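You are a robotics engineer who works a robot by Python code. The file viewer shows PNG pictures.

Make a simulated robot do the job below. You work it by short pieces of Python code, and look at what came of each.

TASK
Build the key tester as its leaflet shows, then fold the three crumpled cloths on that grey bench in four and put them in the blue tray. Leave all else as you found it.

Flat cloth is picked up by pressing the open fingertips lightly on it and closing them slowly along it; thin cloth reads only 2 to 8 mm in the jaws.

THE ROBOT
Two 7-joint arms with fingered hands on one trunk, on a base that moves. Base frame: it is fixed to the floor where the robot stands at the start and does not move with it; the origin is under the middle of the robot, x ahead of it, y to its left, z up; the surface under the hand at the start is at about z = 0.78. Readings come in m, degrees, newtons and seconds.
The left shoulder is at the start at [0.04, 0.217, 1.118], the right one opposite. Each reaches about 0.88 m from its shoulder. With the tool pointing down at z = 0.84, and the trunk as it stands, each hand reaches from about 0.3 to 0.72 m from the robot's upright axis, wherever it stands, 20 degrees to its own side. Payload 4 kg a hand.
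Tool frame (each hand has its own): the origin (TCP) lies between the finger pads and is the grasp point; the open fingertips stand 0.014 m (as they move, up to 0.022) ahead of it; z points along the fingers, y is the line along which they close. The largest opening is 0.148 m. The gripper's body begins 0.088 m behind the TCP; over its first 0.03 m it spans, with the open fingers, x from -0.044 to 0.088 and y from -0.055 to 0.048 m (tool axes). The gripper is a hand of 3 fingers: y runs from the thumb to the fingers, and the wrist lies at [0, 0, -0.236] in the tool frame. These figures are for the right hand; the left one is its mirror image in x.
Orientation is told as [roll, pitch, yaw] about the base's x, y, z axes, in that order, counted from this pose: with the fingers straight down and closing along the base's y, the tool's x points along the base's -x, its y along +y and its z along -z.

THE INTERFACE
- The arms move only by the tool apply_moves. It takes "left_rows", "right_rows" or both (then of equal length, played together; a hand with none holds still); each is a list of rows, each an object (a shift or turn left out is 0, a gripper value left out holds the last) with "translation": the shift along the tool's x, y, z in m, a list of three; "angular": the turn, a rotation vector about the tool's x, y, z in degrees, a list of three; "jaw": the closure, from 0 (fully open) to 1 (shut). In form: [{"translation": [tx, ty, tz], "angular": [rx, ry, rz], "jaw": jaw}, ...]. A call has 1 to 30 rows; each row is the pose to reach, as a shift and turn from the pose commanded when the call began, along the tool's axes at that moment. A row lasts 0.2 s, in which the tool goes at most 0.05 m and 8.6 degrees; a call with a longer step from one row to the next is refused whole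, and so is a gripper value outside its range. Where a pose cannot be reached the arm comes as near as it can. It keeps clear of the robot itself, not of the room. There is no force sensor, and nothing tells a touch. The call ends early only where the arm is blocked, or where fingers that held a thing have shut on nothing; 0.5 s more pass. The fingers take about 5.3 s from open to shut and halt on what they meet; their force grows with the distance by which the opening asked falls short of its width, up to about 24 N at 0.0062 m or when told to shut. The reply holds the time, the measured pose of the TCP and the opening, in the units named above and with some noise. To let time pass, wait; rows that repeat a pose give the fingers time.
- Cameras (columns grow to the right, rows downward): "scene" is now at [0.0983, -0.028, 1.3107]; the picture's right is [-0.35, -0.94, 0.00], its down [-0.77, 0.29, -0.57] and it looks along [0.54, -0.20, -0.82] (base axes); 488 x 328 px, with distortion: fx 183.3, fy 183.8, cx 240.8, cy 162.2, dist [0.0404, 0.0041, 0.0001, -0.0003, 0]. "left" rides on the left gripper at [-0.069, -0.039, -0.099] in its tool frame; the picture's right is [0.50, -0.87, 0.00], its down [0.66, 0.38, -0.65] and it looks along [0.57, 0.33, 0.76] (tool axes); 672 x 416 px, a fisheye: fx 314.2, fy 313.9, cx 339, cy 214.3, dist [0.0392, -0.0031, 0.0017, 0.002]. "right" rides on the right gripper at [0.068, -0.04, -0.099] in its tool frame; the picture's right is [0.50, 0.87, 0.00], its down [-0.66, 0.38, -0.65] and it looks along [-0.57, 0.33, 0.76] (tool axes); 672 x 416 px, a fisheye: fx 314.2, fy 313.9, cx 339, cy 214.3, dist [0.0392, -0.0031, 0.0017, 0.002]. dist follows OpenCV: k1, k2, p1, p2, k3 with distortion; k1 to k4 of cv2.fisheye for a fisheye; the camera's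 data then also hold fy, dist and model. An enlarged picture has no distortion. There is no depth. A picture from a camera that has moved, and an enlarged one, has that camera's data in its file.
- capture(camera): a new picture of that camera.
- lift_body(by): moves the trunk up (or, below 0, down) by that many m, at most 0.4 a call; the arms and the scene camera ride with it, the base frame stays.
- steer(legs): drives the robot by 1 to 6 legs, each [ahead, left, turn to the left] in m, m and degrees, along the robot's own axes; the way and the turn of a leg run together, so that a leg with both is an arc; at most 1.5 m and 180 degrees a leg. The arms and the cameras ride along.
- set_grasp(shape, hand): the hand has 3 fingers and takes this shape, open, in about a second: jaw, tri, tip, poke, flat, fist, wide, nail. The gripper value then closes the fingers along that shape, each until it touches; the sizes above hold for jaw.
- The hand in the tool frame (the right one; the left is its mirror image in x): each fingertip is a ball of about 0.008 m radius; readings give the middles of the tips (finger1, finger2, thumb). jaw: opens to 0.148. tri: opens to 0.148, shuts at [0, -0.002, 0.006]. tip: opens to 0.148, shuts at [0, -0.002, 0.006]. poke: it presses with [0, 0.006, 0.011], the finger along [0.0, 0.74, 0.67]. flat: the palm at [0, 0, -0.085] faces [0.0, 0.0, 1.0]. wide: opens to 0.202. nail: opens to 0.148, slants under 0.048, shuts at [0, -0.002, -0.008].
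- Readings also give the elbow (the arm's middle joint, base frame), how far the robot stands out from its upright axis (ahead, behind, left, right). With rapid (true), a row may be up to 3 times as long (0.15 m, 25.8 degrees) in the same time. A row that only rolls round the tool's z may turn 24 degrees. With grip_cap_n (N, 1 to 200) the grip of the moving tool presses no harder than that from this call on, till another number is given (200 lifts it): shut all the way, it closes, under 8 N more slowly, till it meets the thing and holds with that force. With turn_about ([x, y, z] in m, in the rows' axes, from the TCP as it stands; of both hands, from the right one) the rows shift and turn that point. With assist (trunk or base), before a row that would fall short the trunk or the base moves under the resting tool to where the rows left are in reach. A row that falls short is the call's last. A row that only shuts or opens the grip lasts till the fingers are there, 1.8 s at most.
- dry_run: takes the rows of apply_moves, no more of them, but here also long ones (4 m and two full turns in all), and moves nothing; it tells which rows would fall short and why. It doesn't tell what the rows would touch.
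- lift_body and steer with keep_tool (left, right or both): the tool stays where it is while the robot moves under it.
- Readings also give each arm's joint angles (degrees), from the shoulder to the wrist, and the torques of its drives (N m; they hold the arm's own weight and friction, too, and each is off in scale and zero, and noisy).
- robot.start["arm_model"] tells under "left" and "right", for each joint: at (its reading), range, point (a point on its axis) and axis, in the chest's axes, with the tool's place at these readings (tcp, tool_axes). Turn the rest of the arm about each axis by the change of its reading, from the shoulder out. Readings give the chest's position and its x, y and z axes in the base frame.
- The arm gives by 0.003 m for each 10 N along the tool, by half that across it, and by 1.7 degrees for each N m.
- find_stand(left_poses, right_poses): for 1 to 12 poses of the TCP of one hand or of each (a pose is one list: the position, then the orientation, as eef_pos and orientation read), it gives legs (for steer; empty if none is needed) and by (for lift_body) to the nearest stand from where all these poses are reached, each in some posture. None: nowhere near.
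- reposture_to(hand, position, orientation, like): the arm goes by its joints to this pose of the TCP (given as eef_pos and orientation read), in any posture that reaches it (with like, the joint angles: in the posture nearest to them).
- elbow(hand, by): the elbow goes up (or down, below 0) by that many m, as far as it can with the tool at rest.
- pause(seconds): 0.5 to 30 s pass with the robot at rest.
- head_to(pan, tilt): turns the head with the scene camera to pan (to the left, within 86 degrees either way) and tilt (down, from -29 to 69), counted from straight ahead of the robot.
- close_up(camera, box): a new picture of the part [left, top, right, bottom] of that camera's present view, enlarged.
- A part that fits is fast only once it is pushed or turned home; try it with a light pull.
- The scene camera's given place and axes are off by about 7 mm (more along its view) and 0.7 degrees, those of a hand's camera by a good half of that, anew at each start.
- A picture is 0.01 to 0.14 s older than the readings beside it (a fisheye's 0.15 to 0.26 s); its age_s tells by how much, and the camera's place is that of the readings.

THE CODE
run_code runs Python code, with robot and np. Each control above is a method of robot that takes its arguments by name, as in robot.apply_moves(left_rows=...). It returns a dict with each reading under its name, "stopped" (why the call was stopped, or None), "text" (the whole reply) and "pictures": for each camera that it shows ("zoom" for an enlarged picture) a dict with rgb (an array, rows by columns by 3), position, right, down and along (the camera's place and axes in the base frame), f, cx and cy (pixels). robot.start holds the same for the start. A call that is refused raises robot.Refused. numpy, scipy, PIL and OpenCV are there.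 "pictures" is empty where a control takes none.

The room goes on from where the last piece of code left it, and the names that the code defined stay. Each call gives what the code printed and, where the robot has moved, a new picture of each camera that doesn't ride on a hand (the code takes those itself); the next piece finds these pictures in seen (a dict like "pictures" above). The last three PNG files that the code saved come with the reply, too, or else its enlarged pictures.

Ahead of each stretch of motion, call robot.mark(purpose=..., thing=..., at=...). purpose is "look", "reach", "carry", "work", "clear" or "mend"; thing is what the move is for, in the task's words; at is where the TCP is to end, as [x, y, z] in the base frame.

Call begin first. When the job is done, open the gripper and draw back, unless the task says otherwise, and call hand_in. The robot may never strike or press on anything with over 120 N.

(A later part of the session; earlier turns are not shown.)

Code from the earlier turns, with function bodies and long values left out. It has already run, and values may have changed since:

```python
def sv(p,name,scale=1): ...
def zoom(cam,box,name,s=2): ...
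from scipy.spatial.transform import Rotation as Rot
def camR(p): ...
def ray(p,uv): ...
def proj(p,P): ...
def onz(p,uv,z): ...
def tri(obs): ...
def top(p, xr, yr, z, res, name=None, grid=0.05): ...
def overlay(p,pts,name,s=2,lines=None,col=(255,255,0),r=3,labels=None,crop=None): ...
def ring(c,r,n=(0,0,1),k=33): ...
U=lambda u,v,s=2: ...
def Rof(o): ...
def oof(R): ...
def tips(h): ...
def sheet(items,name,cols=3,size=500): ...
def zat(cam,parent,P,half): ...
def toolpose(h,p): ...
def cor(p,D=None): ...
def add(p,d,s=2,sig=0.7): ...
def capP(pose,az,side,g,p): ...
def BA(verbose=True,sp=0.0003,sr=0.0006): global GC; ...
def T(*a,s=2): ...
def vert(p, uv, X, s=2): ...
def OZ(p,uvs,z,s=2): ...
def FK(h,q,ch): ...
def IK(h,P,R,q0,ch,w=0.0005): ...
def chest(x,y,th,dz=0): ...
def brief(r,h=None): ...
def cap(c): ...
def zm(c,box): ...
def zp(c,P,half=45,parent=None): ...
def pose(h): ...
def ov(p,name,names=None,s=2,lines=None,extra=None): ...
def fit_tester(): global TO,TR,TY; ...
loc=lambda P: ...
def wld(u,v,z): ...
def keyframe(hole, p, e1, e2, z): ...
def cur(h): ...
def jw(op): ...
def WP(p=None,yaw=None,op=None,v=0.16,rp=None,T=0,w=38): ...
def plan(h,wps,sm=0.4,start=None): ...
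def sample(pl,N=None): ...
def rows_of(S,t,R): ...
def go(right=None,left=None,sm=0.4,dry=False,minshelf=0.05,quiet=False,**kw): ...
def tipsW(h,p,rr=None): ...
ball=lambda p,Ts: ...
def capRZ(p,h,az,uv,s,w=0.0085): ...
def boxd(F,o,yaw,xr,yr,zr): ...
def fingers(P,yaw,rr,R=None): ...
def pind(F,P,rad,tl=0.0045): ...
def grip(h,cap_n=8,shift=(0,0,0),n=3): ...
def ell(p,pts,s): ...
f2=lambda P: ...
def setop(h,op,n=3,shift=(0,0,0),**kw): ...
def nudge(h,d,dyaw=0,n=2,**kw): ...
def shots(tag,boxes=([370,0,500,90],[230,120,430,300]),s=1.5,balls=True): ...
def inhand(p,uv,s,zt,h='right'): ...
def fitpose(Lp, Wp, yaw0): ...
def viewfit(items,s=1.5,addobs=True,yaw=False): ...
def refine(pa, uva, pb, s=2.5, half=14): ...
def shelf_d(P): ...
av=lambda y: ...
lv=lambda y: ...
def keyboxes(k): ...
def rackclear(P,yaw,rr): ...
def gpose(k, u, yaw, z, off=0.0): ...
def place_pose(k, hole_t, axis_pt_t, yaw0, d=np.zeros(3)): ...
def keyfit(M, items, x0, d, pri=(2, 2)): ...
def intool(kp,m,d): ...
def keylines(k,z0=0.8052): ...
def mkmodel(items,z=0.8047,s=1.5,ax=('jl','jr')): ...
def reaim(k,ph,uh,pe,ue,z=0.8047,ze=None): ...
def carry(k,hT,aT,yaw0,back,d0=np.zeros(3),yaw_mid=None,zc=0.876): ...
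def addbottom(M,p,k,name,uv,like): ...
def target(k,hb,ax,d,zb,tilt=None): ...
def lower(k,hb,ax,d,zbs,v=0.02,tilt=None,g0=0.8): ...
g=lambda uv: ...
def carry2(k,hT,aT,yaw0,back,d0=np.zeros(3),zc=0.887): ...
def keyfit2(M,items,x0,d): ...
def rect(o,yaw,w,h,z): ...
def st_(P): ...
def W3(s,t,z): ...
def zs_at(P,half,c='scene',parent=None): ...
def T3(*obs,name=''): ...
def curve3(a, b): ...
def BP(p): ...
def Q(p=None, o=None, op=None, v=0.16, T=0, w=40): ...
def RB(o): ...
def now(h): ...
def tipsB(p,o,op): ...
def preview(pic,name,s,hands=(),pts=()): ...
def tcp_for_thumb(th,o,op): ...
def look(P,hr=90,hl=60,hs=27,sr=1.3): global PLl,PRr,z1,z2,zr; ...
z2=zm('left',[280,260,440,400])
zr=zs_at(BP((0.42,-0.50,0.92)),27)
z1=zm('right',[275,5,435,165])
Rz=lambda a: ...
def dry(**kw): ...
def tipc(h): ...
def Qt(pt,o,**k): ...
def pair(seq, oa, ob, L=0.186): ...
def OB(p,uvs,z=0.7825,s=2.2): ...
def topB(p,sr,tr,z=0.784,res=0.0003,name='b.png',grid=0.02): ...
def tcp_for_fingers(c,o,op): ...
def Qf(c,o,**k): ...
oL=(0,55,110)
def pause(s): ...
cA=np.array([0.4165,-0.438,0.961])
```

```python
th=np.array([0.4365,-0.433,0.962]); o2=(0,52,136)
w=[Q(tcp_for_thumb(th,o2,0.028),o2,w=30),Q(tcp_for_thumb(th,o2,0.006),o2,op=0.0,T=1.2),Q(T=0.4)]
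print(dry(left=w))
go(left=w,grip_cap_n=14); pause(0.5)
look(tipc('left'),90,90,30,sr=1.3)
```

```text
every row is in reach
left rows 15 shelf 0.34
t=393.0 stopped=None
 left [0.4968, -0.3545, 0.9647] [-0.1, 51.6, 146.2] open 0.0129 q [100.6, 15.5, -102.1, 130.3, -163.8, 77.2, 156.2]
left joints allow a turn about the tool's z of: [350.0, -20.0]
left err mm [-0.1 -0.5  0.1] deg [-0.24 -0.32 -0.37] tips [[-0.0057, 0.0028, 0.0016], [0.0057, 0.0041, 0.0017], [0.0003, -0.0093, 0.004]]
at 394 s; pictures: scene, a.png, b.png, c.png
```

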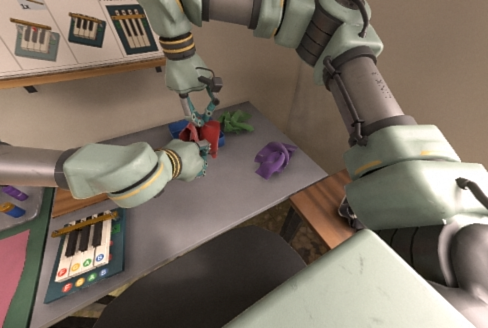

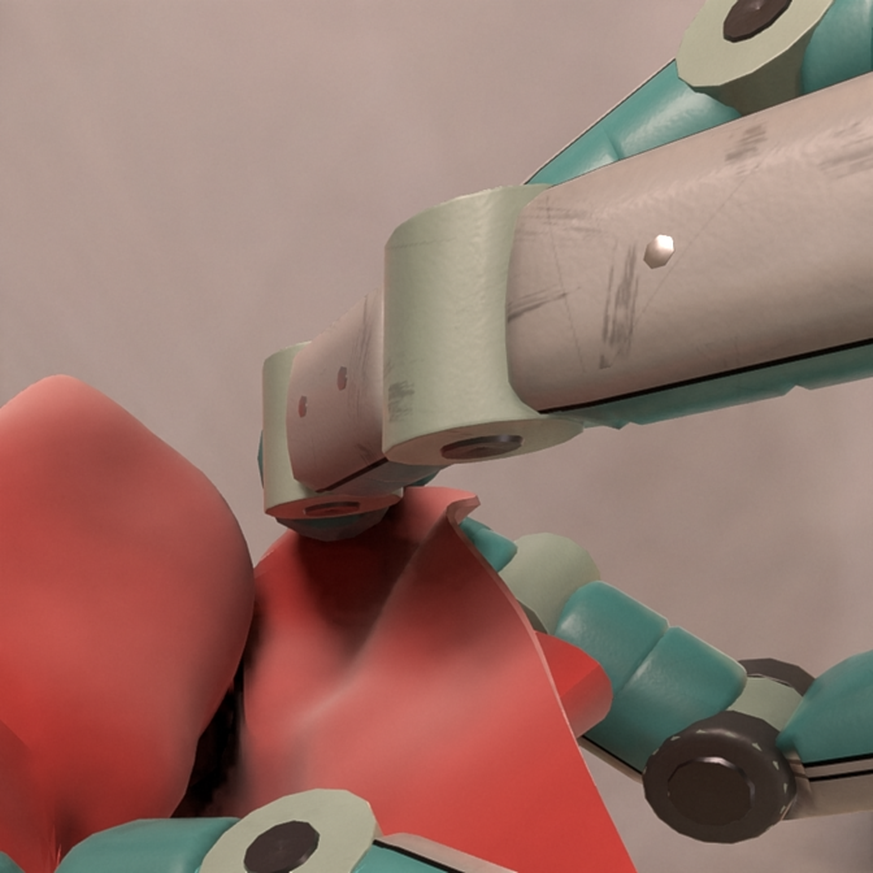

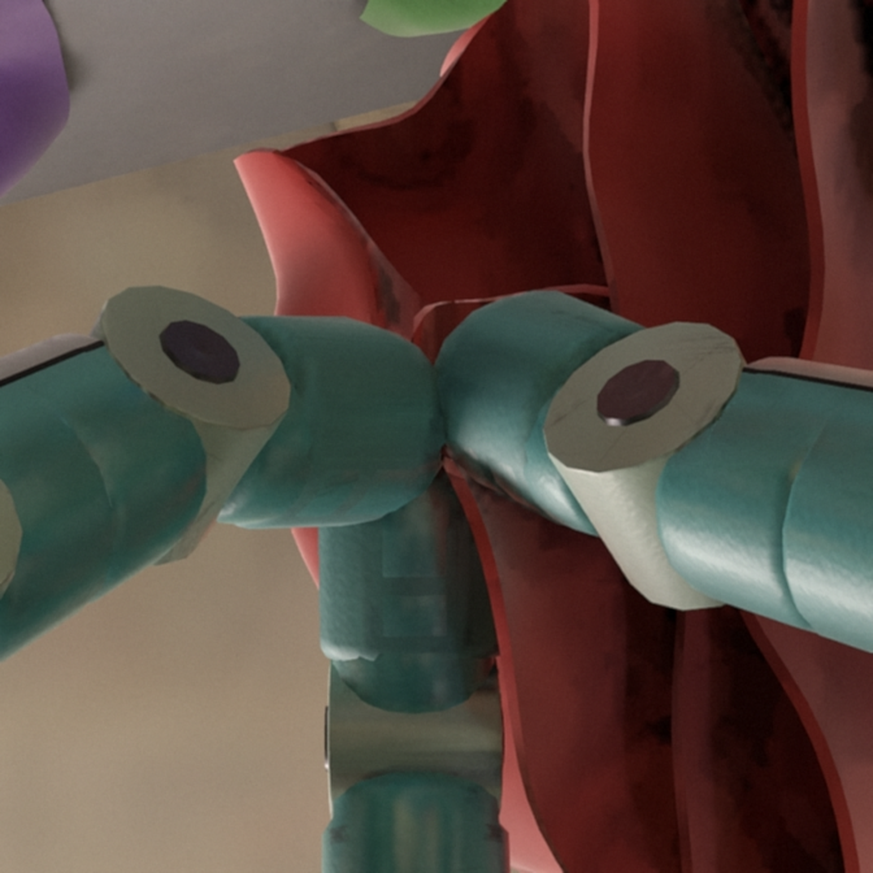

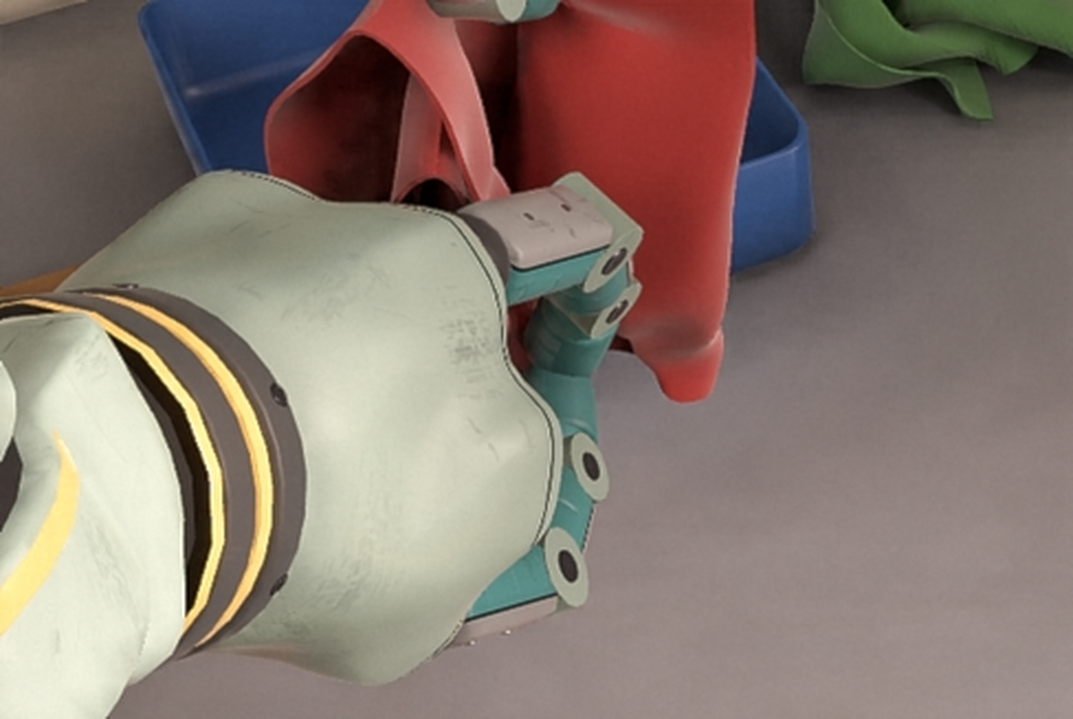

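```python
def opof(j): 
    ops=np.linspace(0,0.148,60); js=np.array([jw(o) for o in ops]); return float(np.interp(-j,-js,ops))
def handpts(h,s):
    R=Rof(s[3:6]); F=fingers(s[:3],0,max(opof(s[6]),0.004)/2+0.008,R=R).reshape(-1,3); r=np.full(len(F),0.010)
    ax=np.array([[0,0,z] for z in np.linspace(-0.125,-0.26,8)]); cam=np.array([[0.069 if h=='right' else -0.069,-0.039,-0.112]])
    return np.vstack([F,s[:3]+ax@R.T,s[:3]+cam@R.T]),np.r_[r,np.full(8,0.05),0.028]
def hh(right=None,left=None,sm=0.4):
    P={h:plan(h,w or [Q(T=0.1)],sm) for h,w in(('left',left),('right',right))}
    N=max(len(sample(p)) for p in P.values()); S={h:sample(p,N) for h,p in P.items()}; out=[]
    for k in range(N):
        a,ra=handpts('right',S['right'][k]); b,rb=handpts('left',S['left'][k])
        out.append((np.linalg.norm(a[:,None]-b[None],axis=-1)-ra[:,None]-rb[None]).min())
    return np.round(np.array(out)*1e3).astype(int)
wr=[Q((0.472,-0.478,1.10),op=0.04,T=1.1),Q((0.48,-0.58,1.10),(0,-20,30),op=0.044,v=0.18),Qt((0.45,-0.60,0.97),(0,-45,78),v=0.16)]
wl=[Qt((0.43,-0.432,1.005),(0,48,126),T=1.1),Qt((0.44,-0.41,1.05),(0,38,112),T=1.0),Qt((0.45,-0.395,1.135),(0,25,98),T=1.3)]
print(hh(wr,wl)); print(dry(right=wr,left=wl))
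```

```text
[ 32  32  30  29  28  27  25  22  25  40  63  87 107 113 114 115 126 142 159 175 188 193]
every row is in reach
at 394 s; pictures: scene
```

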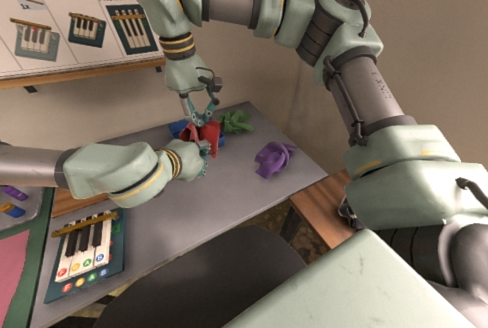

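```python
robot.mark(purpose='mend',thing='red cloth, hung from one corner',at=BP((0.45,-0.395,1.135)).tolist())
go(right=wr,left=wl); pause(2.0)
look((0.45,-0.40,0.96),'full','full',55)
```

```text
left rows 22 shelf 0.249
right rows 22 shelf 0.21
t=399.8 stopped=None
 left [0.5117, -0.3056, 1.1365] [-0.1, 25.2, 108.9] open 0.0118 q [121.8, 17.1, -93.7, 88.1, -80.3, 85.1, 55.0]
 right [0.5495, -0.5085, 0.9716] [0.1, -45.0, 88.4] open 0.0435 q [80.4, 70.4, -73.1, 104.0, -80.9, 78.8, 18.3]
left joints allow a turn about the tool's z of: [220.0, -120.0]
right joints allow a turn about the tool's z of: [150.0, -190.0]
left err mm [-0.   0.3 -0.8] deg [-0.26  0.19  0.41] tips [[-0.0057, 0.0028, 0.0016], [0.0053, 0.0046, 0.0015], [0.0005, -0.0103, 0.0042]]
right err mm [-0.2  1.7 -0.9] deg [-0.02 -0.1  -0.02] tips [[0.026, 0.0157, 0.0061], [-0.026, 0.0152, 0.0056], [-0.0005, -0.0301, 0.0055]]
at 403 s; pictures: scene, a.png, b.png, c.png
```

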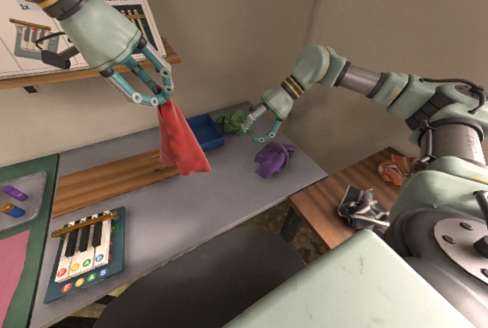

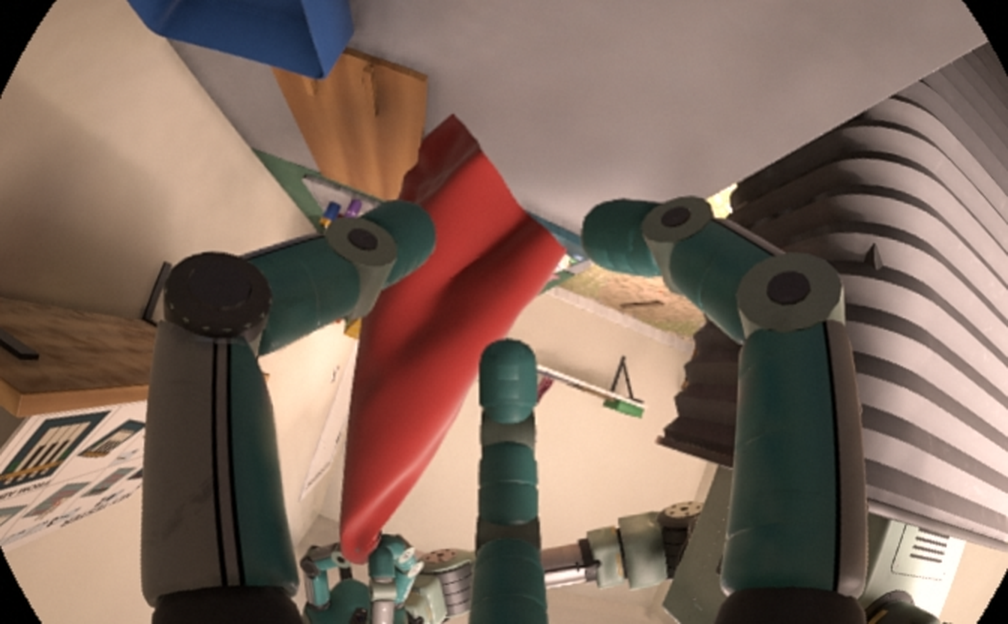

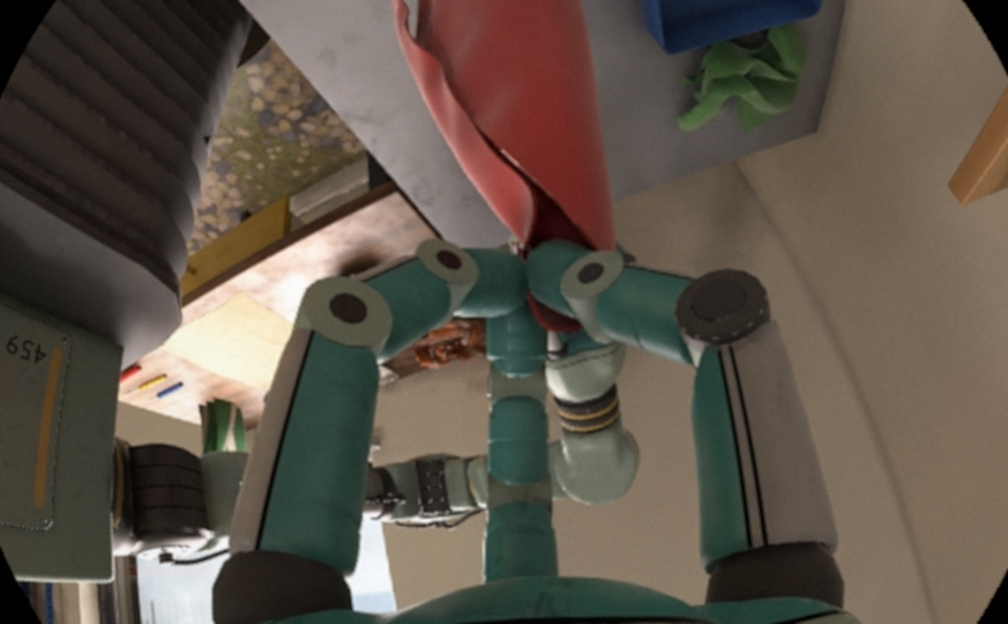

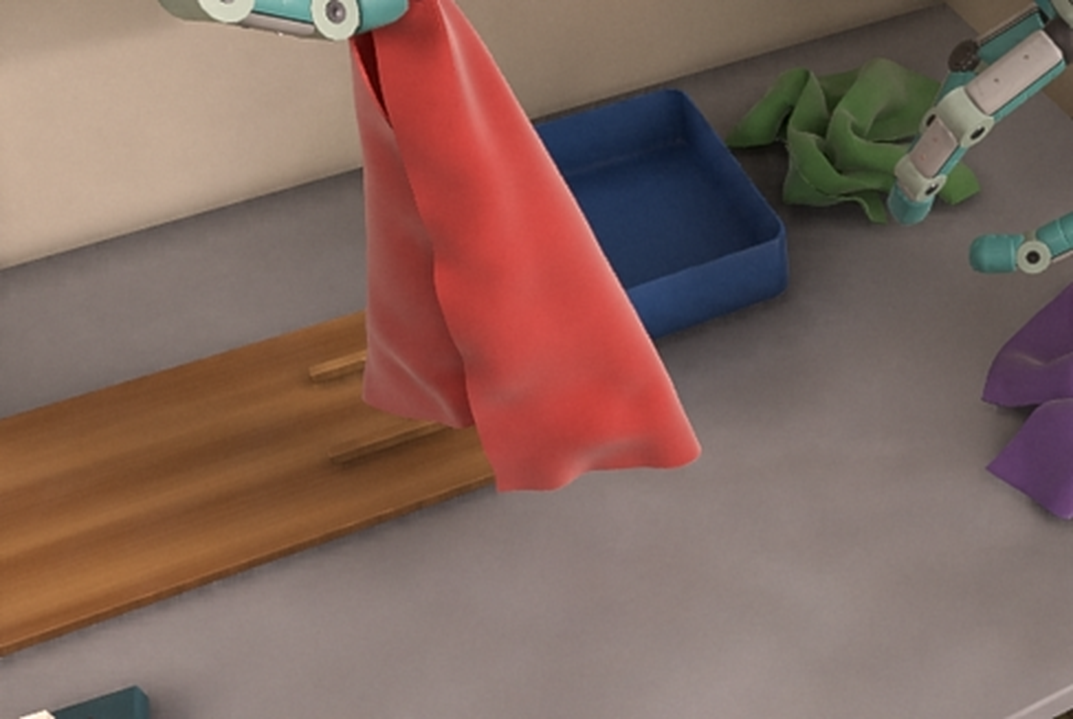

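```python
def rayB(pic,s,uv):
    q=cor(pic); d=ray(q,[U(uv[0],uv[1],s)])[0]; return st_(q['position']),st_(d)
o_,d_=rayB(z1,1.5,(453,115)); pA=tipc('left')
for k in np.arange(0.2,0.34,0.02): X=o_+k*d_; print(np.round(X,3),round(np.linalg.norm(X-pA),3))
T3((z1,1.5,(566,252)),(zr,2.2,(700,455)),name='skirt')
look((0.47,-0.43,0.86),70,0,40,sr=1.5)
```

```text
[ 0.491 -0.545  0.899] 0.282
[ 0.494 -0.527  0.889] 0.282
[ 0.497 -0.51   0.88 ] 0.283
[ 0.5   -0.492  0.871] 0.286
[ 0.503 -0.475  0.861] 0.289
[ 0.505 -0.458  0.852] 0.295
[ 0.508 -0.44   0.842] 0.301
[ 0.511 -0.423  0.833] 0.309
skirt [ 0.4117 -0.4549  0.9061] err mm [1.5 1.5]
at 403 s; pictures: a.png, c.png
```

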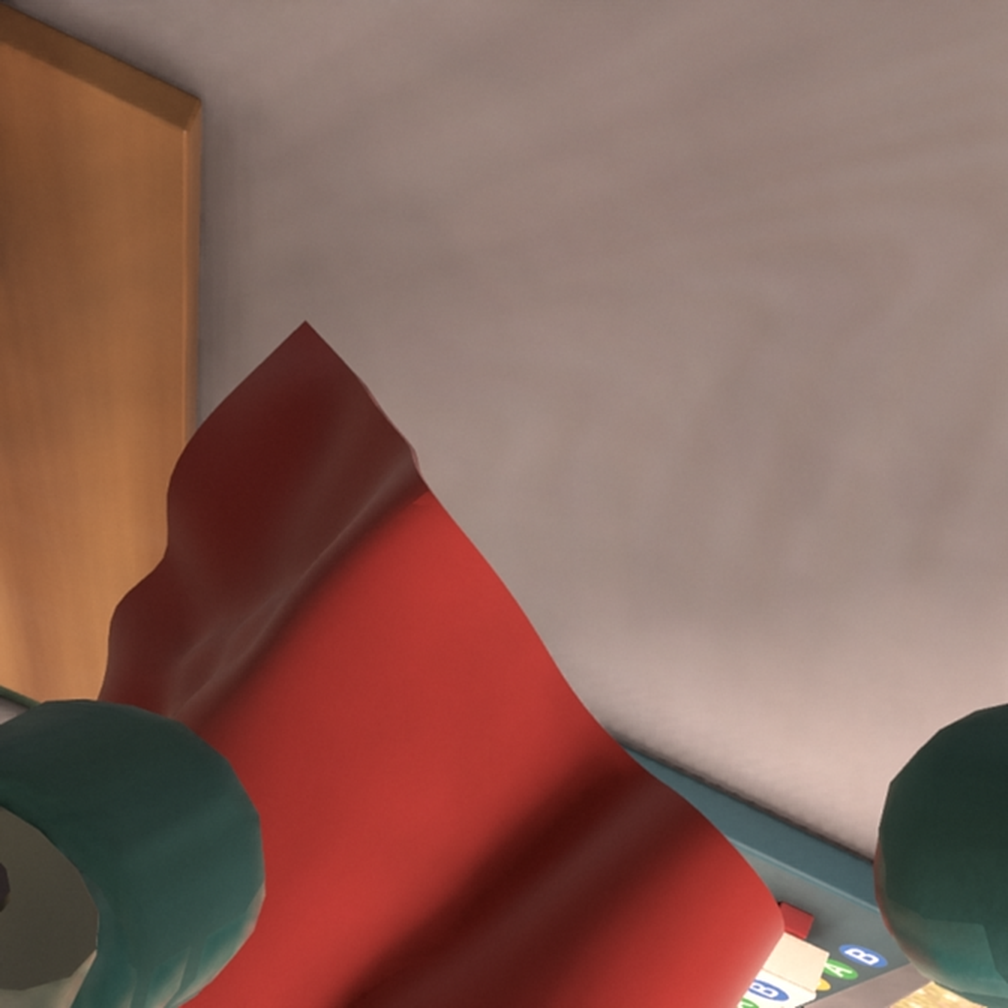

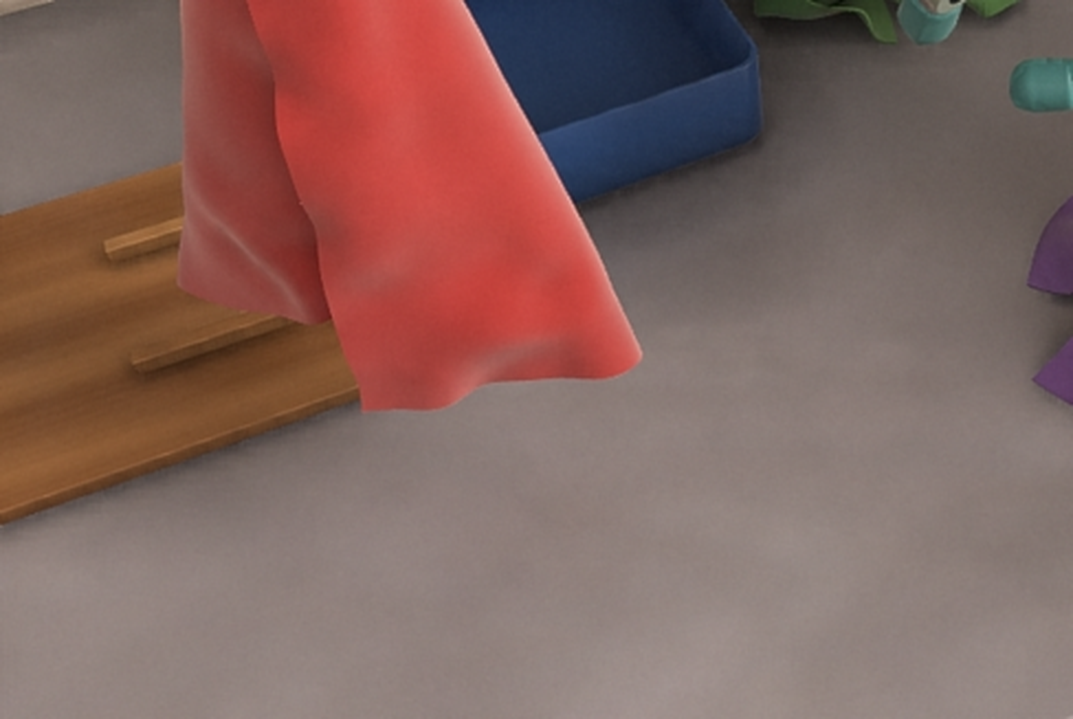

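```python
wl=[Qt((0.425,-0.385,1.205),(0,25,80),T=1.6)]
for o in [(0,-55,70),(0,-62,70),(0,-70,70),(0,-62,80)]:
    print(o,dry(right=[Qt((0.46,-0.49,0.915),o,T=1.6),Qt((0.48,-0.40,0.91),o)],left=wl))
```

```text
(0, -55, 70) every row is in reach
(0, -62, 70) every row is in reach
(0, -70, 70) every row is in reach
(0, -62, 80) every row is in reach
at 403 s; pictures: scene
```

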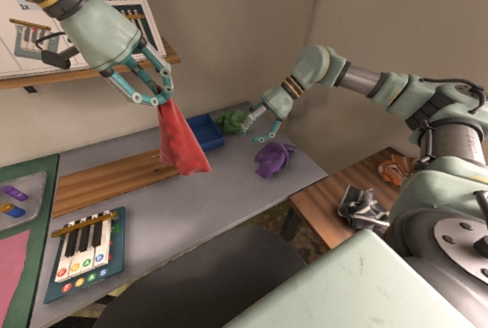

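```python
oR=(0,-62,72)
wr=[Qt((0.46,-0.495,0.915),oR,T=1.6)]
robot.mark(purpose='reach',thing='lowest corner of the red cloth',at=BP((0.485,-0.40,0.91)).tolist())
go(right=wr,left=wl); pause(1.5)
look((0.48,-0.40,0.92),110,0,45,sr=1.5)
```

```text
left rows 10 shelf 0.242
right rows 10 shelf 0.355
t=405.0 stopped=None
 left [0.486, -0.3001, 1.2076] [0.2, 24.8, 90.3] open 0.0118 q [126.6, 14.4, -91.5, 75.2, -74.8, 102.8, 23.8]
 right [0.5397, -0.4054, 0.9171] [-0.1, -62.1, 82.8] open 0.0435 q [61.7, 65.3, -70.0, 113.0, -73.3, 42.6, 31.2]
left joints allow a turn about the tool's z of: [190.0, -180.0]
right joints allow a turn about the tool's z of: [210.0, -200.0]
left err mm [ 0.4 -0.   0.4] deg [ 0.09 -0.19 -0.19] tips [[-0.0057, 0.0028, 0.0016], [0.0053, 0.0046, 0.0015], [0.0005, -0.0103, 0.0042]]
right err mm [-0.4  0.   0.4] deg [-0.36 -0.13  0.45] tips [[0.026, 0.0157, 0.0061], [-0.026, 0.0152, 0.0056], [-0.0005, -0.0301, 0.0055]]
at 407 s; pictures: scene, a.png, c.png
```

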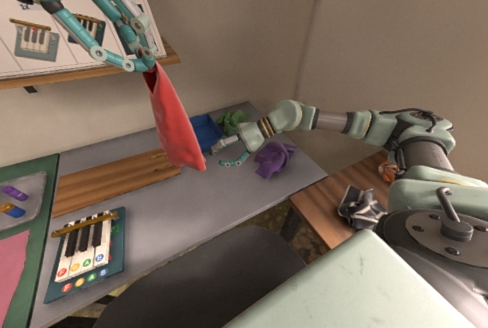

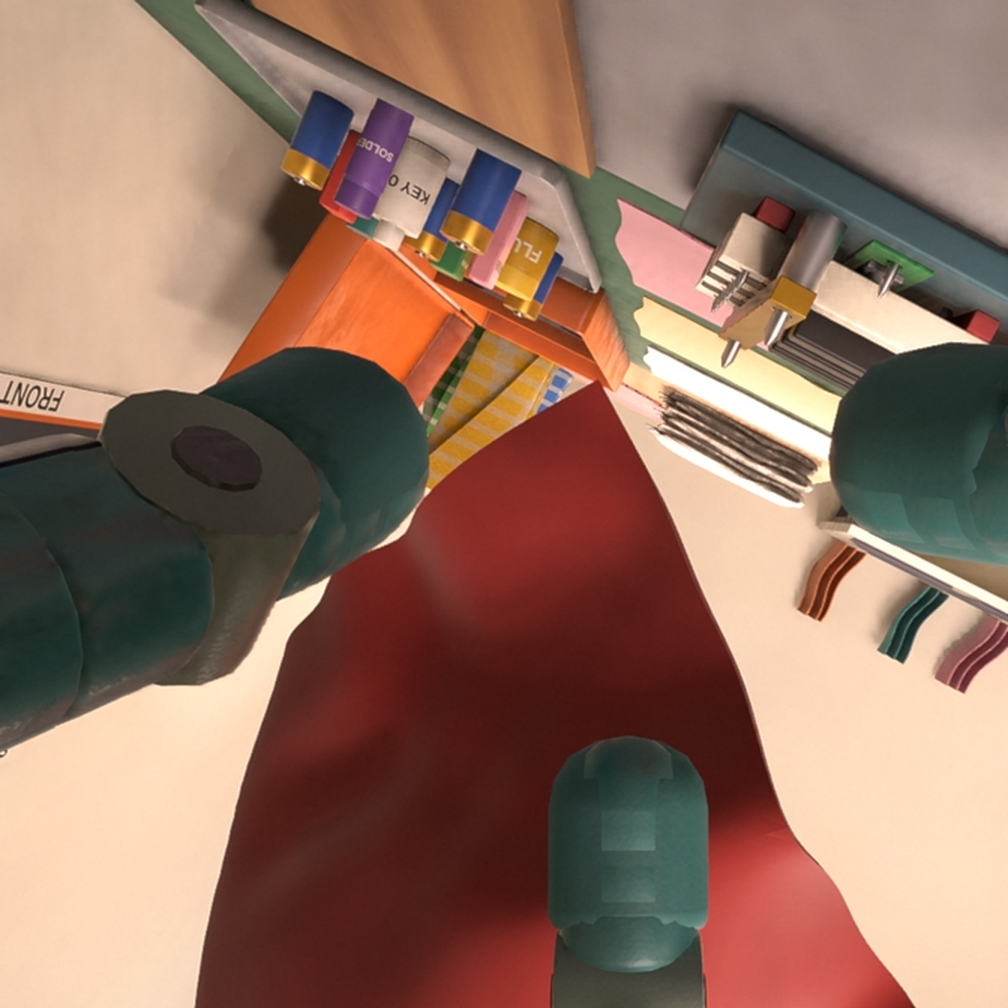

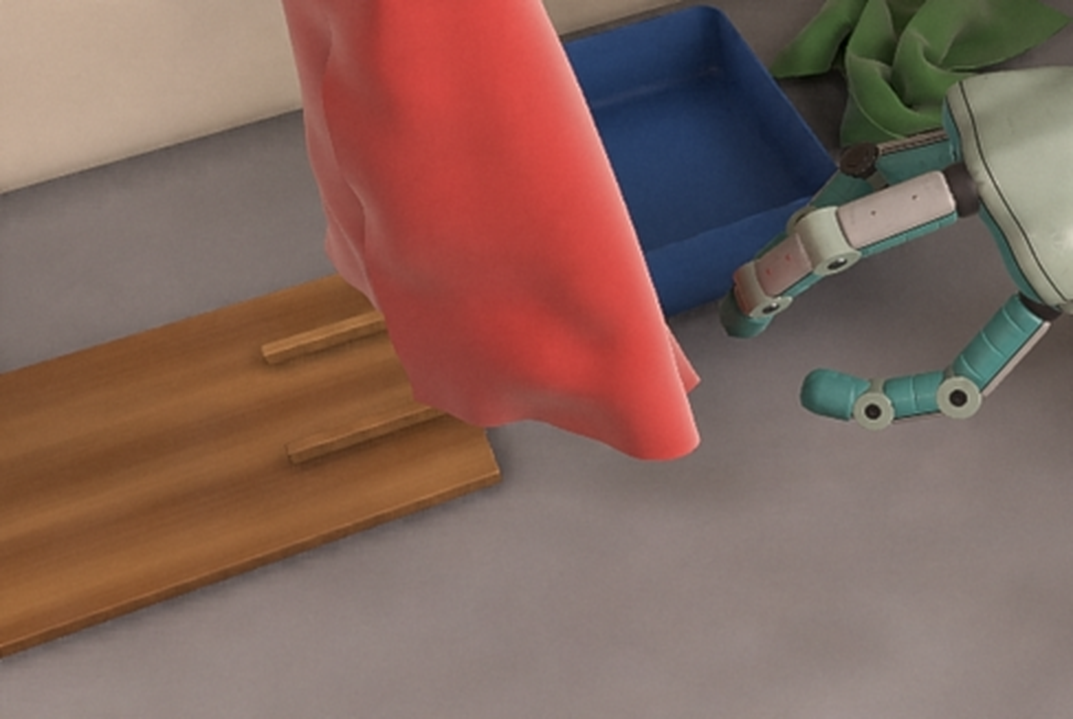

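```python
C=T3((z1,1.5,(597,381)),(zr,2.2,(700,381)),name='C')
print(np.linalg.norm(C-tipc('left')))
curve3((zr,2.2,[(688,360),(675,340),(665,318)]),(z1,1.5,[(597,381),(665,510),(735,660),(785,825),(830,880),(900,1000)]))
curve3((zr,2.2,[(688,360),(675,340),(665,318)]),(z1,1.5,[(597,381),(500,435),(430,495),(400,535),(335,570),(290,640),(240,800),(200,990)]))
curve3((zr,2.2,[(686,393)]),(z1,1.5,[(597,381),(665,510),(735,660),(785,825),(830,880),(900,1000)]))
for uv in [(665,510),(735,660),(785,825),(900,1000),(500,435),(430,495),(335,570)]:
    o_,d_=rayB(z1,1.5,uv); print(uv,[np.round(o_+k*d_,3).tolist() for k in(0.14,0.16,0.18,0.2)])
z1b=z1; sv(cap('right'),'a.png',1.5); zq=zs_at(BP(C+[0,0,0.02]),20); sv(zq,'c.png',2.2)
```

```text
C [ 0.4714 -0.4584  0.8924] err mm [4. 4.]
0.32456032321858036
(688, 360) [[0.475, -0.457, 0.896]]
(675, 340) [[0.478, -0.455, 0.899]]
(665, 318) [[0.482, -0.454, 0.902]]
(688, 360) [[0.475, -0.457, 0.896]]
(675, 340) [[0.481, -0.455, 0.904]]
(665, 318) [[0.485, -0.454, 0.912]]
(686, 393) [[0.419, -0.442, 0.94]]
(665, 510) [[0.46, -0.478, 0.905], [0.46, -0.458, 0.905], [0.46, -0.438, 0.906], [0.46, -0.418, 0.906]]
(735, 660) [[0.446, -0.479, 0.916], [0.444, -0.459, 0.918], [0.442, -0.439, 0.92], [0.44, -0.42, 0.922]]
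(785, 825) [[0.433, -0.483, 0.929], [0.429, -0.463, 0.933], [0.426, -0.444, 0.937], [0.422, -0.425, 0.94]]
(900, 1000) [[0.415, -0.49, 0.939], [0.409, -0.471, 0.944], [0.403, -0.453, 0.949], [0.397, -0.435, 0.954]]
(500, 435) [[0.479, -0.48, 0.906], [0.482, -0.46, 0.906], [0.485, -0.44, 0.906], [0.488, -0.42, 0.907]]
(430, 495) [[0.483, -0.481, 0.915], [0.486, -0.461, 0.916], [0.49, -0.441, 0.918], [0.493, -0.422, 0.92]]
(335, 570) [[0.488, -0.483, 0.926], [0.492, -0.464, 0.93], [0.497, -0.445, 0.933], [0.501, -0.425, 0.936]]
at 407 s; pictures: a.png, c.png
```

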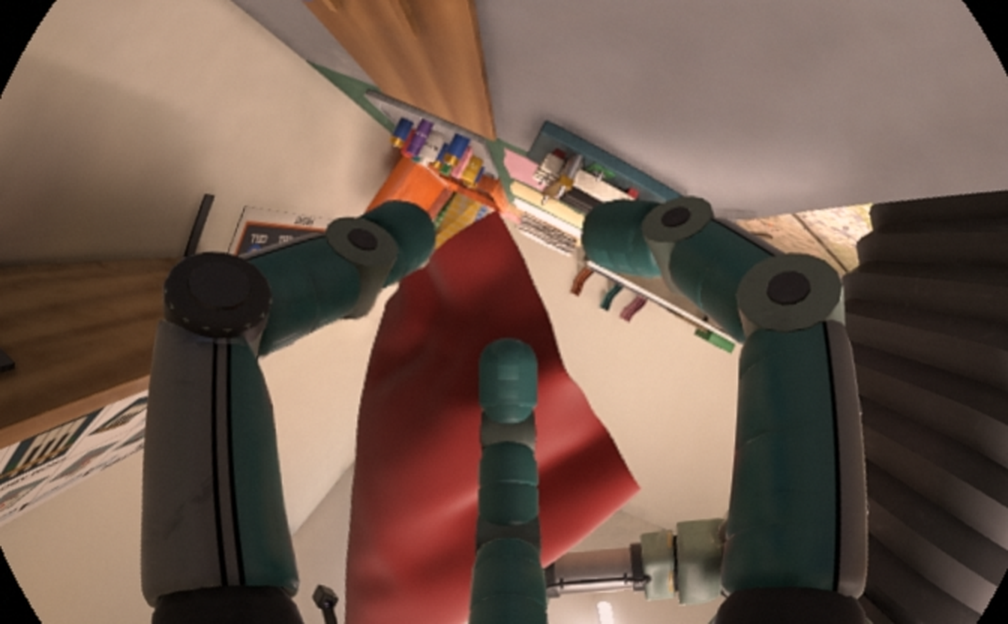

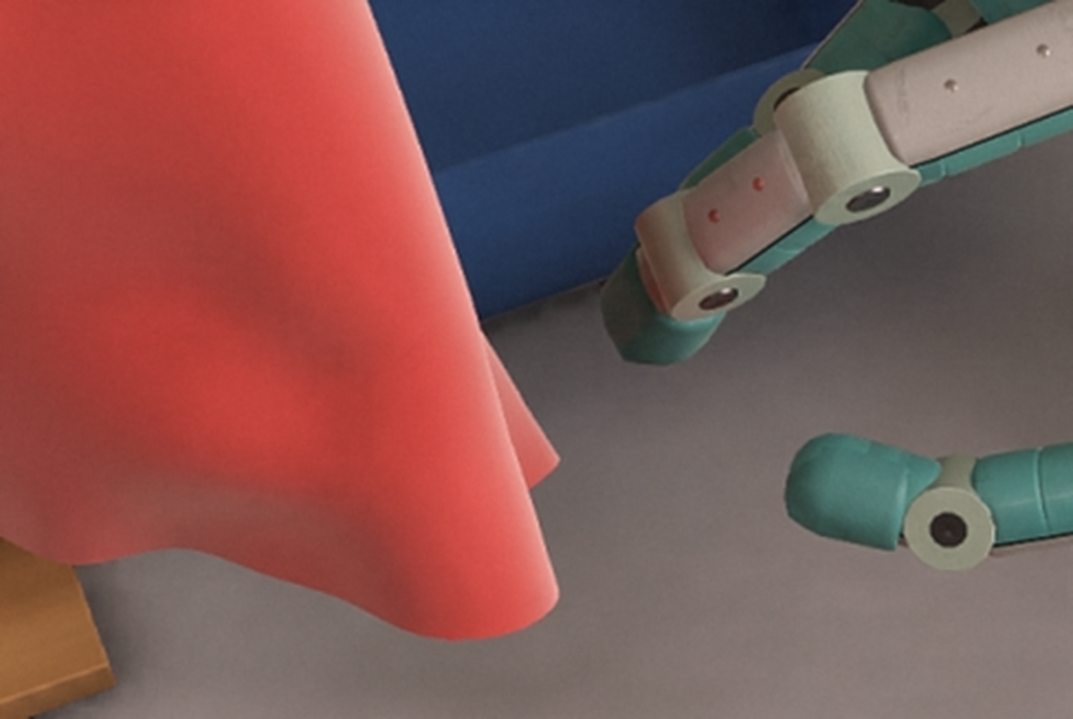

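```python
def rays2(o1,d1,o2,d2):
    d1=d1/np.linalg.norm(d1); d2=d2/np.linalg.norm(d2)
    k=np.linalg.lstsq(np.c_[d1,-d2],o2-o1,rcond=None)[0]; a,b=o1+k[0]*d1,o2+k[1]*d2
    return (a+b)/2,np.linalg.norm(a-b)
p1=np.array([0.491,-0.545,0.899]); p2=np.array([0.511,-0.423,0.833]); pB=tipc('left')
Rr=Rot.from_euler('z',-18.6,degrees=True).as_matrix()
q1=pB+Rr@(p1-pA); q2=pB+Rr@(p2-pA)
o_,d_=rayB(z1b,1.5,(597,381)); X,e=rays2(q1,q2-q1,o_,d_); print(X,e,np.linalg.norm(X-pB))
print([np.round(o_+k*d_,3).tolist() for k in(0.14,0.16,0.18,0.2,0.22,0.24)])
o2_,d2_=rayB(zq,2.2,(560,461))
for uv in [(597,381),(500,435),(430,495),(400,535),(335,570),(290,640),(665,510),(735,660)]:
    print(uv,rays2(*rayB(z1b,1.5,uv),o2_,d2_))
cap2=cap('left'); sv(cap2,'b.png',1.5)
zz=zs_at(BP(X+[0,0,0.01]),55,'right'); sv(zz,'a.png',1.5)
```

```text
[ 0.4801 -0.4169  0.8941] 0.00409123503918942 0.3174705347954185
[[0.472, -0.479, 0.896], [0.474, -0.459, 0.895], [0.476, -0.439, 0.894], [0.478, -0.419, 0.893], [0.48, -0.399, 0.892], [0.482, -0.38, 0.891]]
(597, 381) (array([ 0.4713, -0.4587,  0.8924]), np.float64(0.008134440449554366))
(500, 435) (array([ 0.4742, -0.4594,  0.8989]), np.float64(0.02131835533668188))
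(430, 495) (array([ 0.4749, -0.4603,  0.9054]), np.float64(0.03159538565949121))
(400, 535) (array([ 0.4742, -0.4609,  0.9095]), np.float64(0.036533167981811464))
(335, 570) (array([ 0.476 , -0.4628,  0.9133]), np.float64(0.0450811075568604))
(290, 640) (array([ 0.4744, -0.4642,  0.9199]), np.float64(0.05268924361370463))
(665, 510) (array([ 0.4583, -0.4559,  0.9038]), np.float64(0.0045782564350354245))
(735, 660) (array([ 0.4428, -0.4527,  0.9181]), np.float64(0.0012980608834047907))
at 407 s; pictures: b.png, a.png
```

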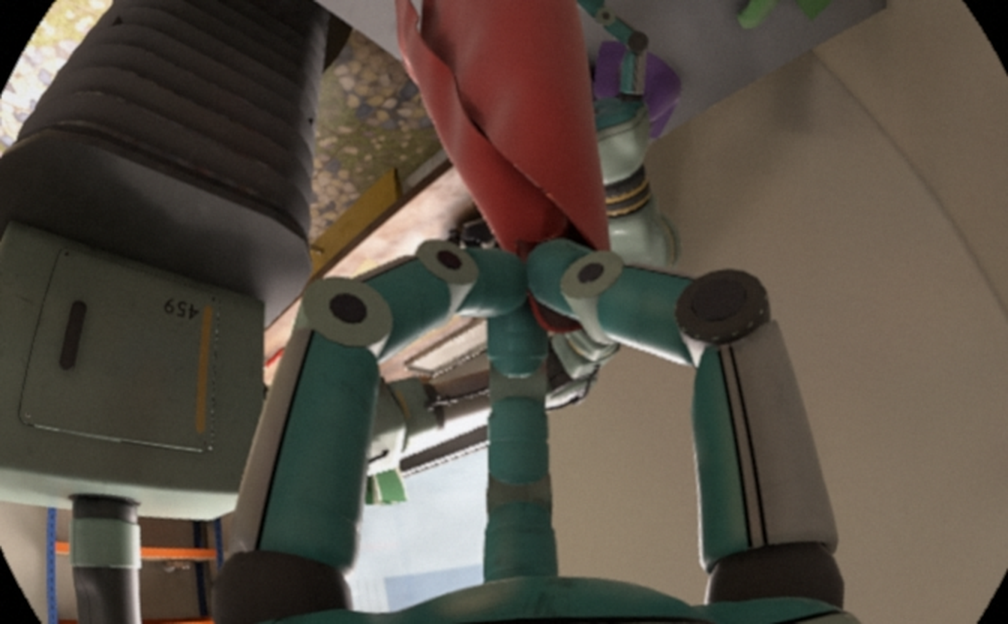

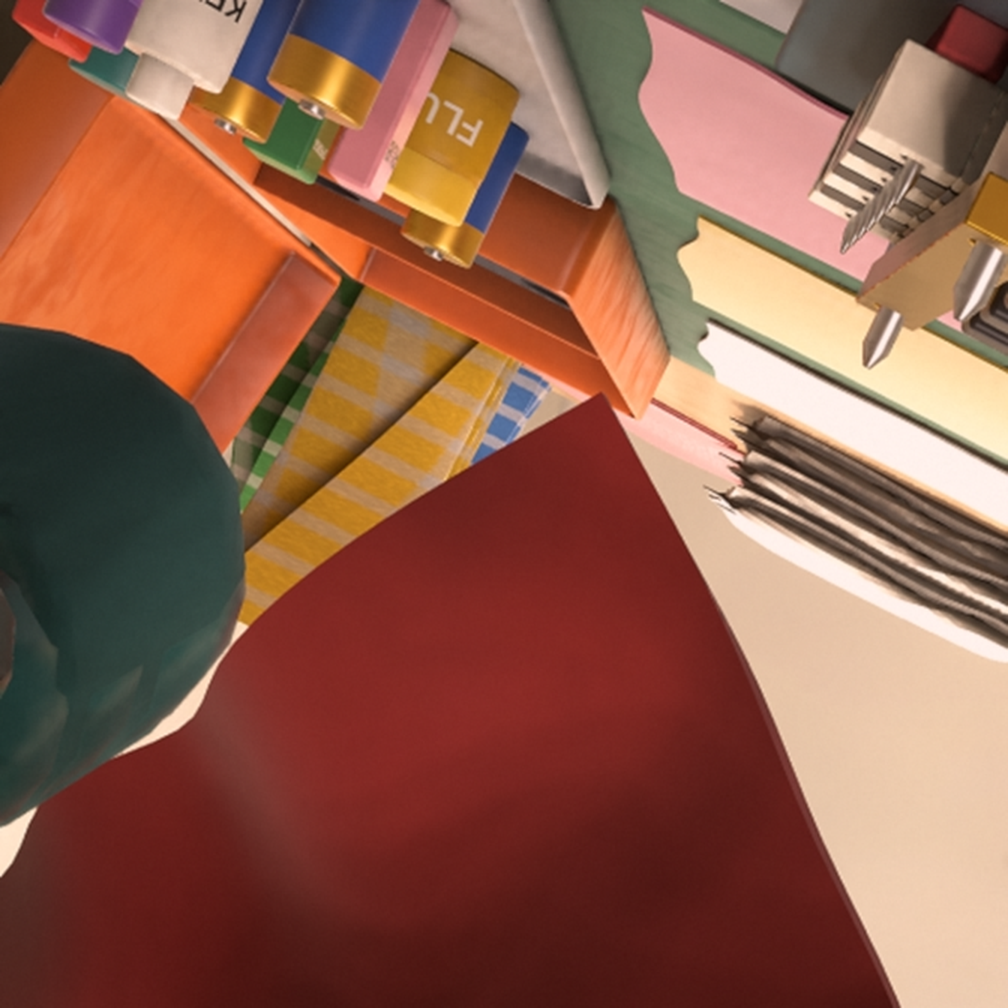

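```python
T3((zz,1.5,(603,392)),(zq,2.2,(560,461)),name='C')
pause(1.0)
zz=zs_at(BP([0.472,-0.45,0.91]),70,'right'); sv(zz,'a.png',1.5); zq=zs_at(BP([0.472,-0.45,0.91]),20); sv(zq,'c.png',2.2)
```

```text
C [ 0.4713 -0.4587  0.8922] err mm [3.9 3.9]
at 408 s; pictures: scene, a.png, c.png
```

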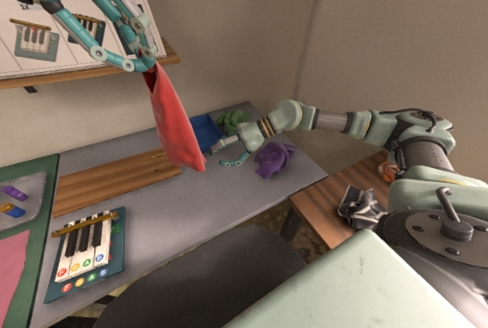

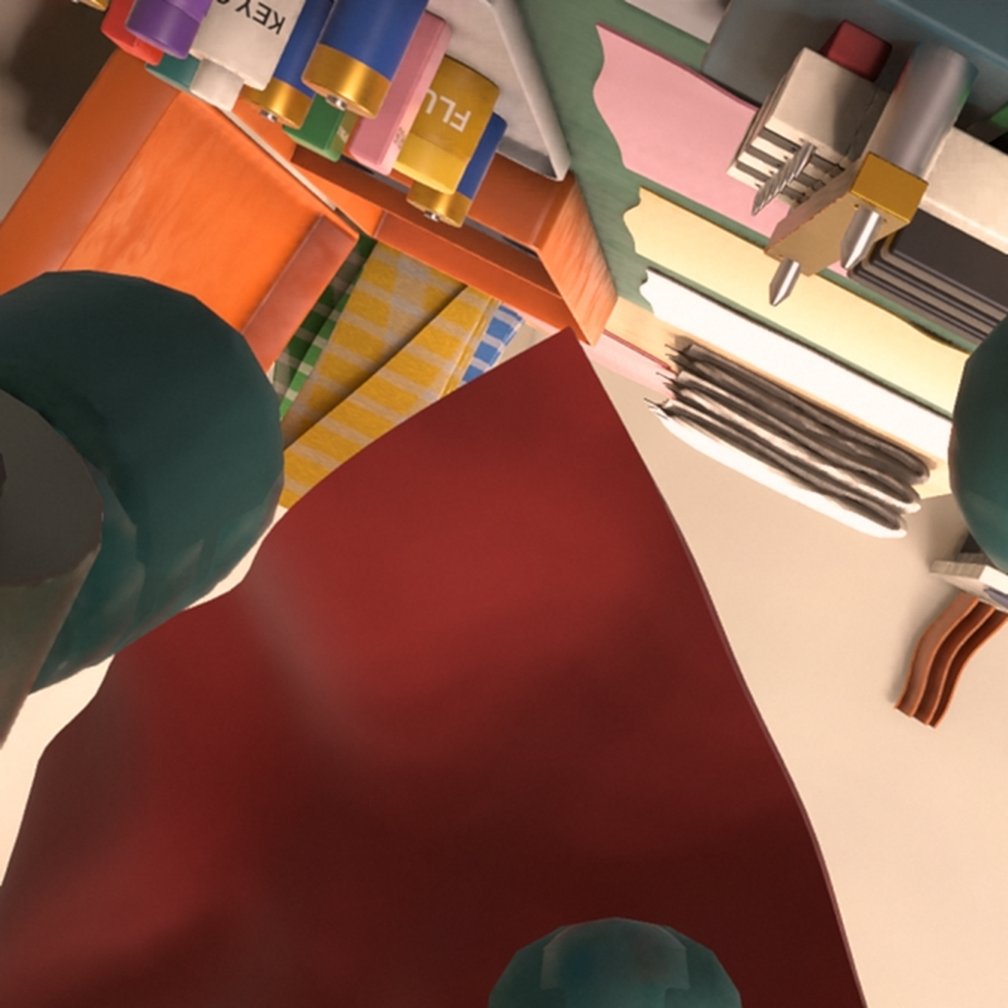

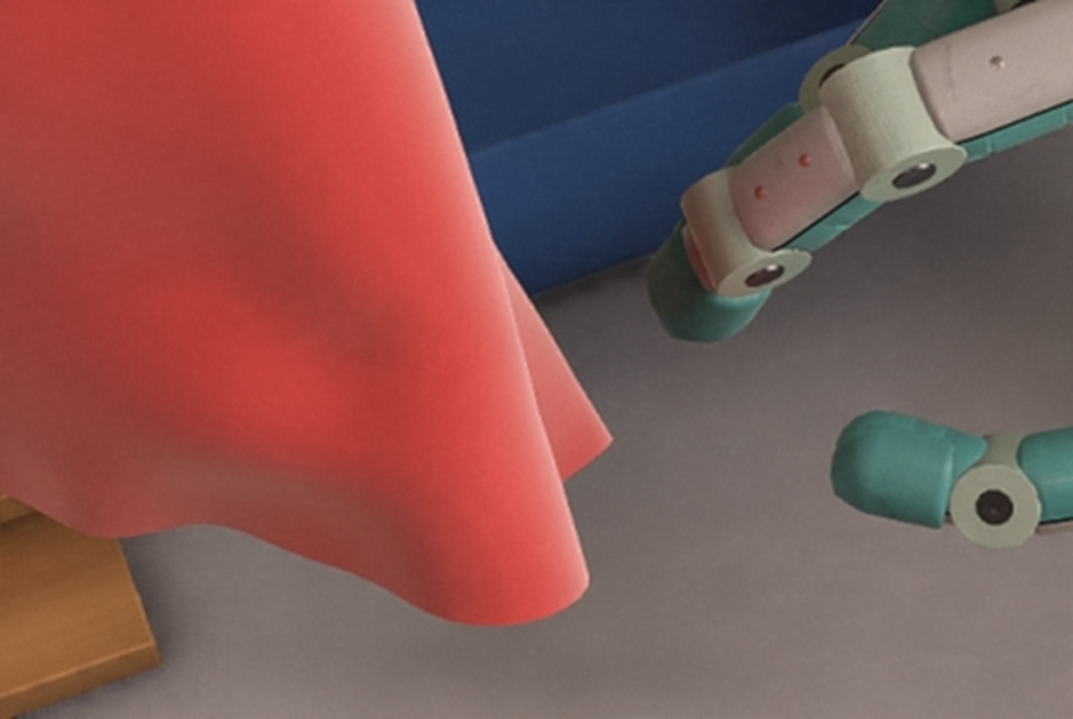

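```python
eR=[(569,327),(630,435),(690,560),(750,695),(810,835),(862,1000)]
eL=[(569,327),(440,400),(340,465),(275,520),(240,590),(170,618),(120,650),(80,712),(48,748),(0,900)]
for uv in [(612,438),(590,460),(565,482)]:
    o2_,d2_=rayB(zq,2.2,uv); print(uv)
    for e in eR+eL[1:5]:
        X,er=rays2(*rayB(zz,1.5,e),o2_,d2_); print('   ',e,np.round(X,3),round(er*1e3,1))
# camera check with a known point: the right fingertips
print(tipsB(*now('right'),0.0435))
print((proj(cor(zq),[BP(p) for p in tipsB(*now('right'),0.0435)]+[BP((0.478,-0.417,0.894))])+.5)*2.2)
```

```text
(612, 438)
    (569, 327) [ 0.471 -0.459  0.892] 8.0
    (630, 435) [ 0.464 -0.458  0.898] 6.0
    (690, 560) [ 0.457 -0.456  0.905] 4.3
    (750, 695) [ 0.449 -0.455  0.912] 2.7
    (810, 835) [ 0.44  -0.453  0.921] 1.2
    (862, 1000) [ 0.43  -0.451  0.931] 0.8
    (440, 400) [ 0.473 -0.46   0.897] 18.5
    (340, 465) [ 0.475 -0.461  0.902] 26.9
    (275, 520) [ 0.475 -0.461  0.906] 32.6
    (240, 590) [ 0.474 -0.462  0.91 ] 36.6
(590, 460)
    (569, 327) [ 0.47  -0.455  0.891] 10.5
    (630, 435) [ 0.464 -0.453  0.897] 8.3
    (690, 560) [ 0.456 -0.452  0.904] 6.5
    (750, 695) [ 0.448 -0.45   0.912] 4.9
    (810, 835) [ 0.439 -0.448  0.92 ] 3.3
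    (862, 1000) [ 0.429 -0.446  0.931] 2.8
    (440, 400) [ 0.473 -0.455  0.897] 21.3
    (340, 465) [ 0.474 -0.456  0.901] 29.9
    (275, 520) [ 0.475 -0.457  0.905] 35.7
    (240, 590) [ 0.473 -0.457  0.909] 39.8
(565, 482)
    (569, 327) [ 0.47  -0.449  0.89 ] 12.7
    (630, 435) [ 0.463 -0.448  0.896] 10.5
    (690, 560) [ 0.455 -0.446  0.903] 8.6
    (750, 695) [ 0.447 -0.445  0.911] 6.9
    (810, 835) [ 0.438 -0.443  0.92 ] 5.2
    (862, 1000) [ 0.427 -0.441  0.931] 4.6
    (440, 400) [ 0.472 -0.45   0.896] 23.9
    (340, 465) [ 0.474 -0.451  0.9  ] 32.7
    (275, 520) [ 0.474 -0.452  0.904] 38.7
    (240, 590) [ 0.473 -0.452  0.909] 42.9
[[ 0.4417 -0.4992  0.8911]
 [ 0.4489 -0.4762  0.9367]
 [ 0.4878 -0.5014  0.914 ]]
[[880.7457 450.3635]
 [712.0735 283.4904]
 [775.793  190.5767]
 [357.5902 468.5316]]
at 408 s; pictures: none, as the robot has not moved
```

```python
wl=[Qt((0.44,-0.36,1.15),(0,0,-85),w=42)]
wr=[Qt((0.44,-0.52,0.93),(0,-48,78),T=2.5)]
print(dry(left=wl,right=wr)); print(hh(wr,wl).min())
robot.mark(purpose='mend',thing='red cloth, side corner turned to the right hand',at=BP((0.44,-0.36,1.15)).tolist())
go(left=wl,right=wr); pause(2.0)
look((0.44,-0.40,0.95),'full',0,45)
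```

```text
every row is in reach
194
left rows 22 shelf 0.193
right rows 22 shelf 0.339
t=412.5 stopped=None
 left [0.4975, -0.2738, 1.1526] [-0.4, -0.1, -74.4] open 0.0118 q [128.8, 4.9, -100.5, 72.2, -90.9, 118.0, -149.2]
 right [0.5254, -0.4331, 0.9324] [0.5, -48.1, 87.9] open 0.0435 q [74.3, 65.7, -74.4, 113.4, -83.9, 62.7, 33.4]
left joints allow a turn about the tool's z of: [20.0, -320.0]
right joints allow a turn about the tool's z of: [140.0, -200.0]
left err mm [-1.9  0.9  0. ] deg [-0.32 -0.04  0.06] tips [[-0.0057, 0.0028, 0.0016], [0.0052, 0.0039, 0.0032], [0.0005, -0.0103, 0.0042]]
right err mm [0.  0.1 0.3] deg [ 0.37 -0.2  -0.5 ] tips [[0.026, 0.0157, 0.0061], [-0.026, 0.0152, 0.0056], [-0.0005, -0.0301, 0.0055]]
at 415 s; pictures: scene, a.png, c.png
```

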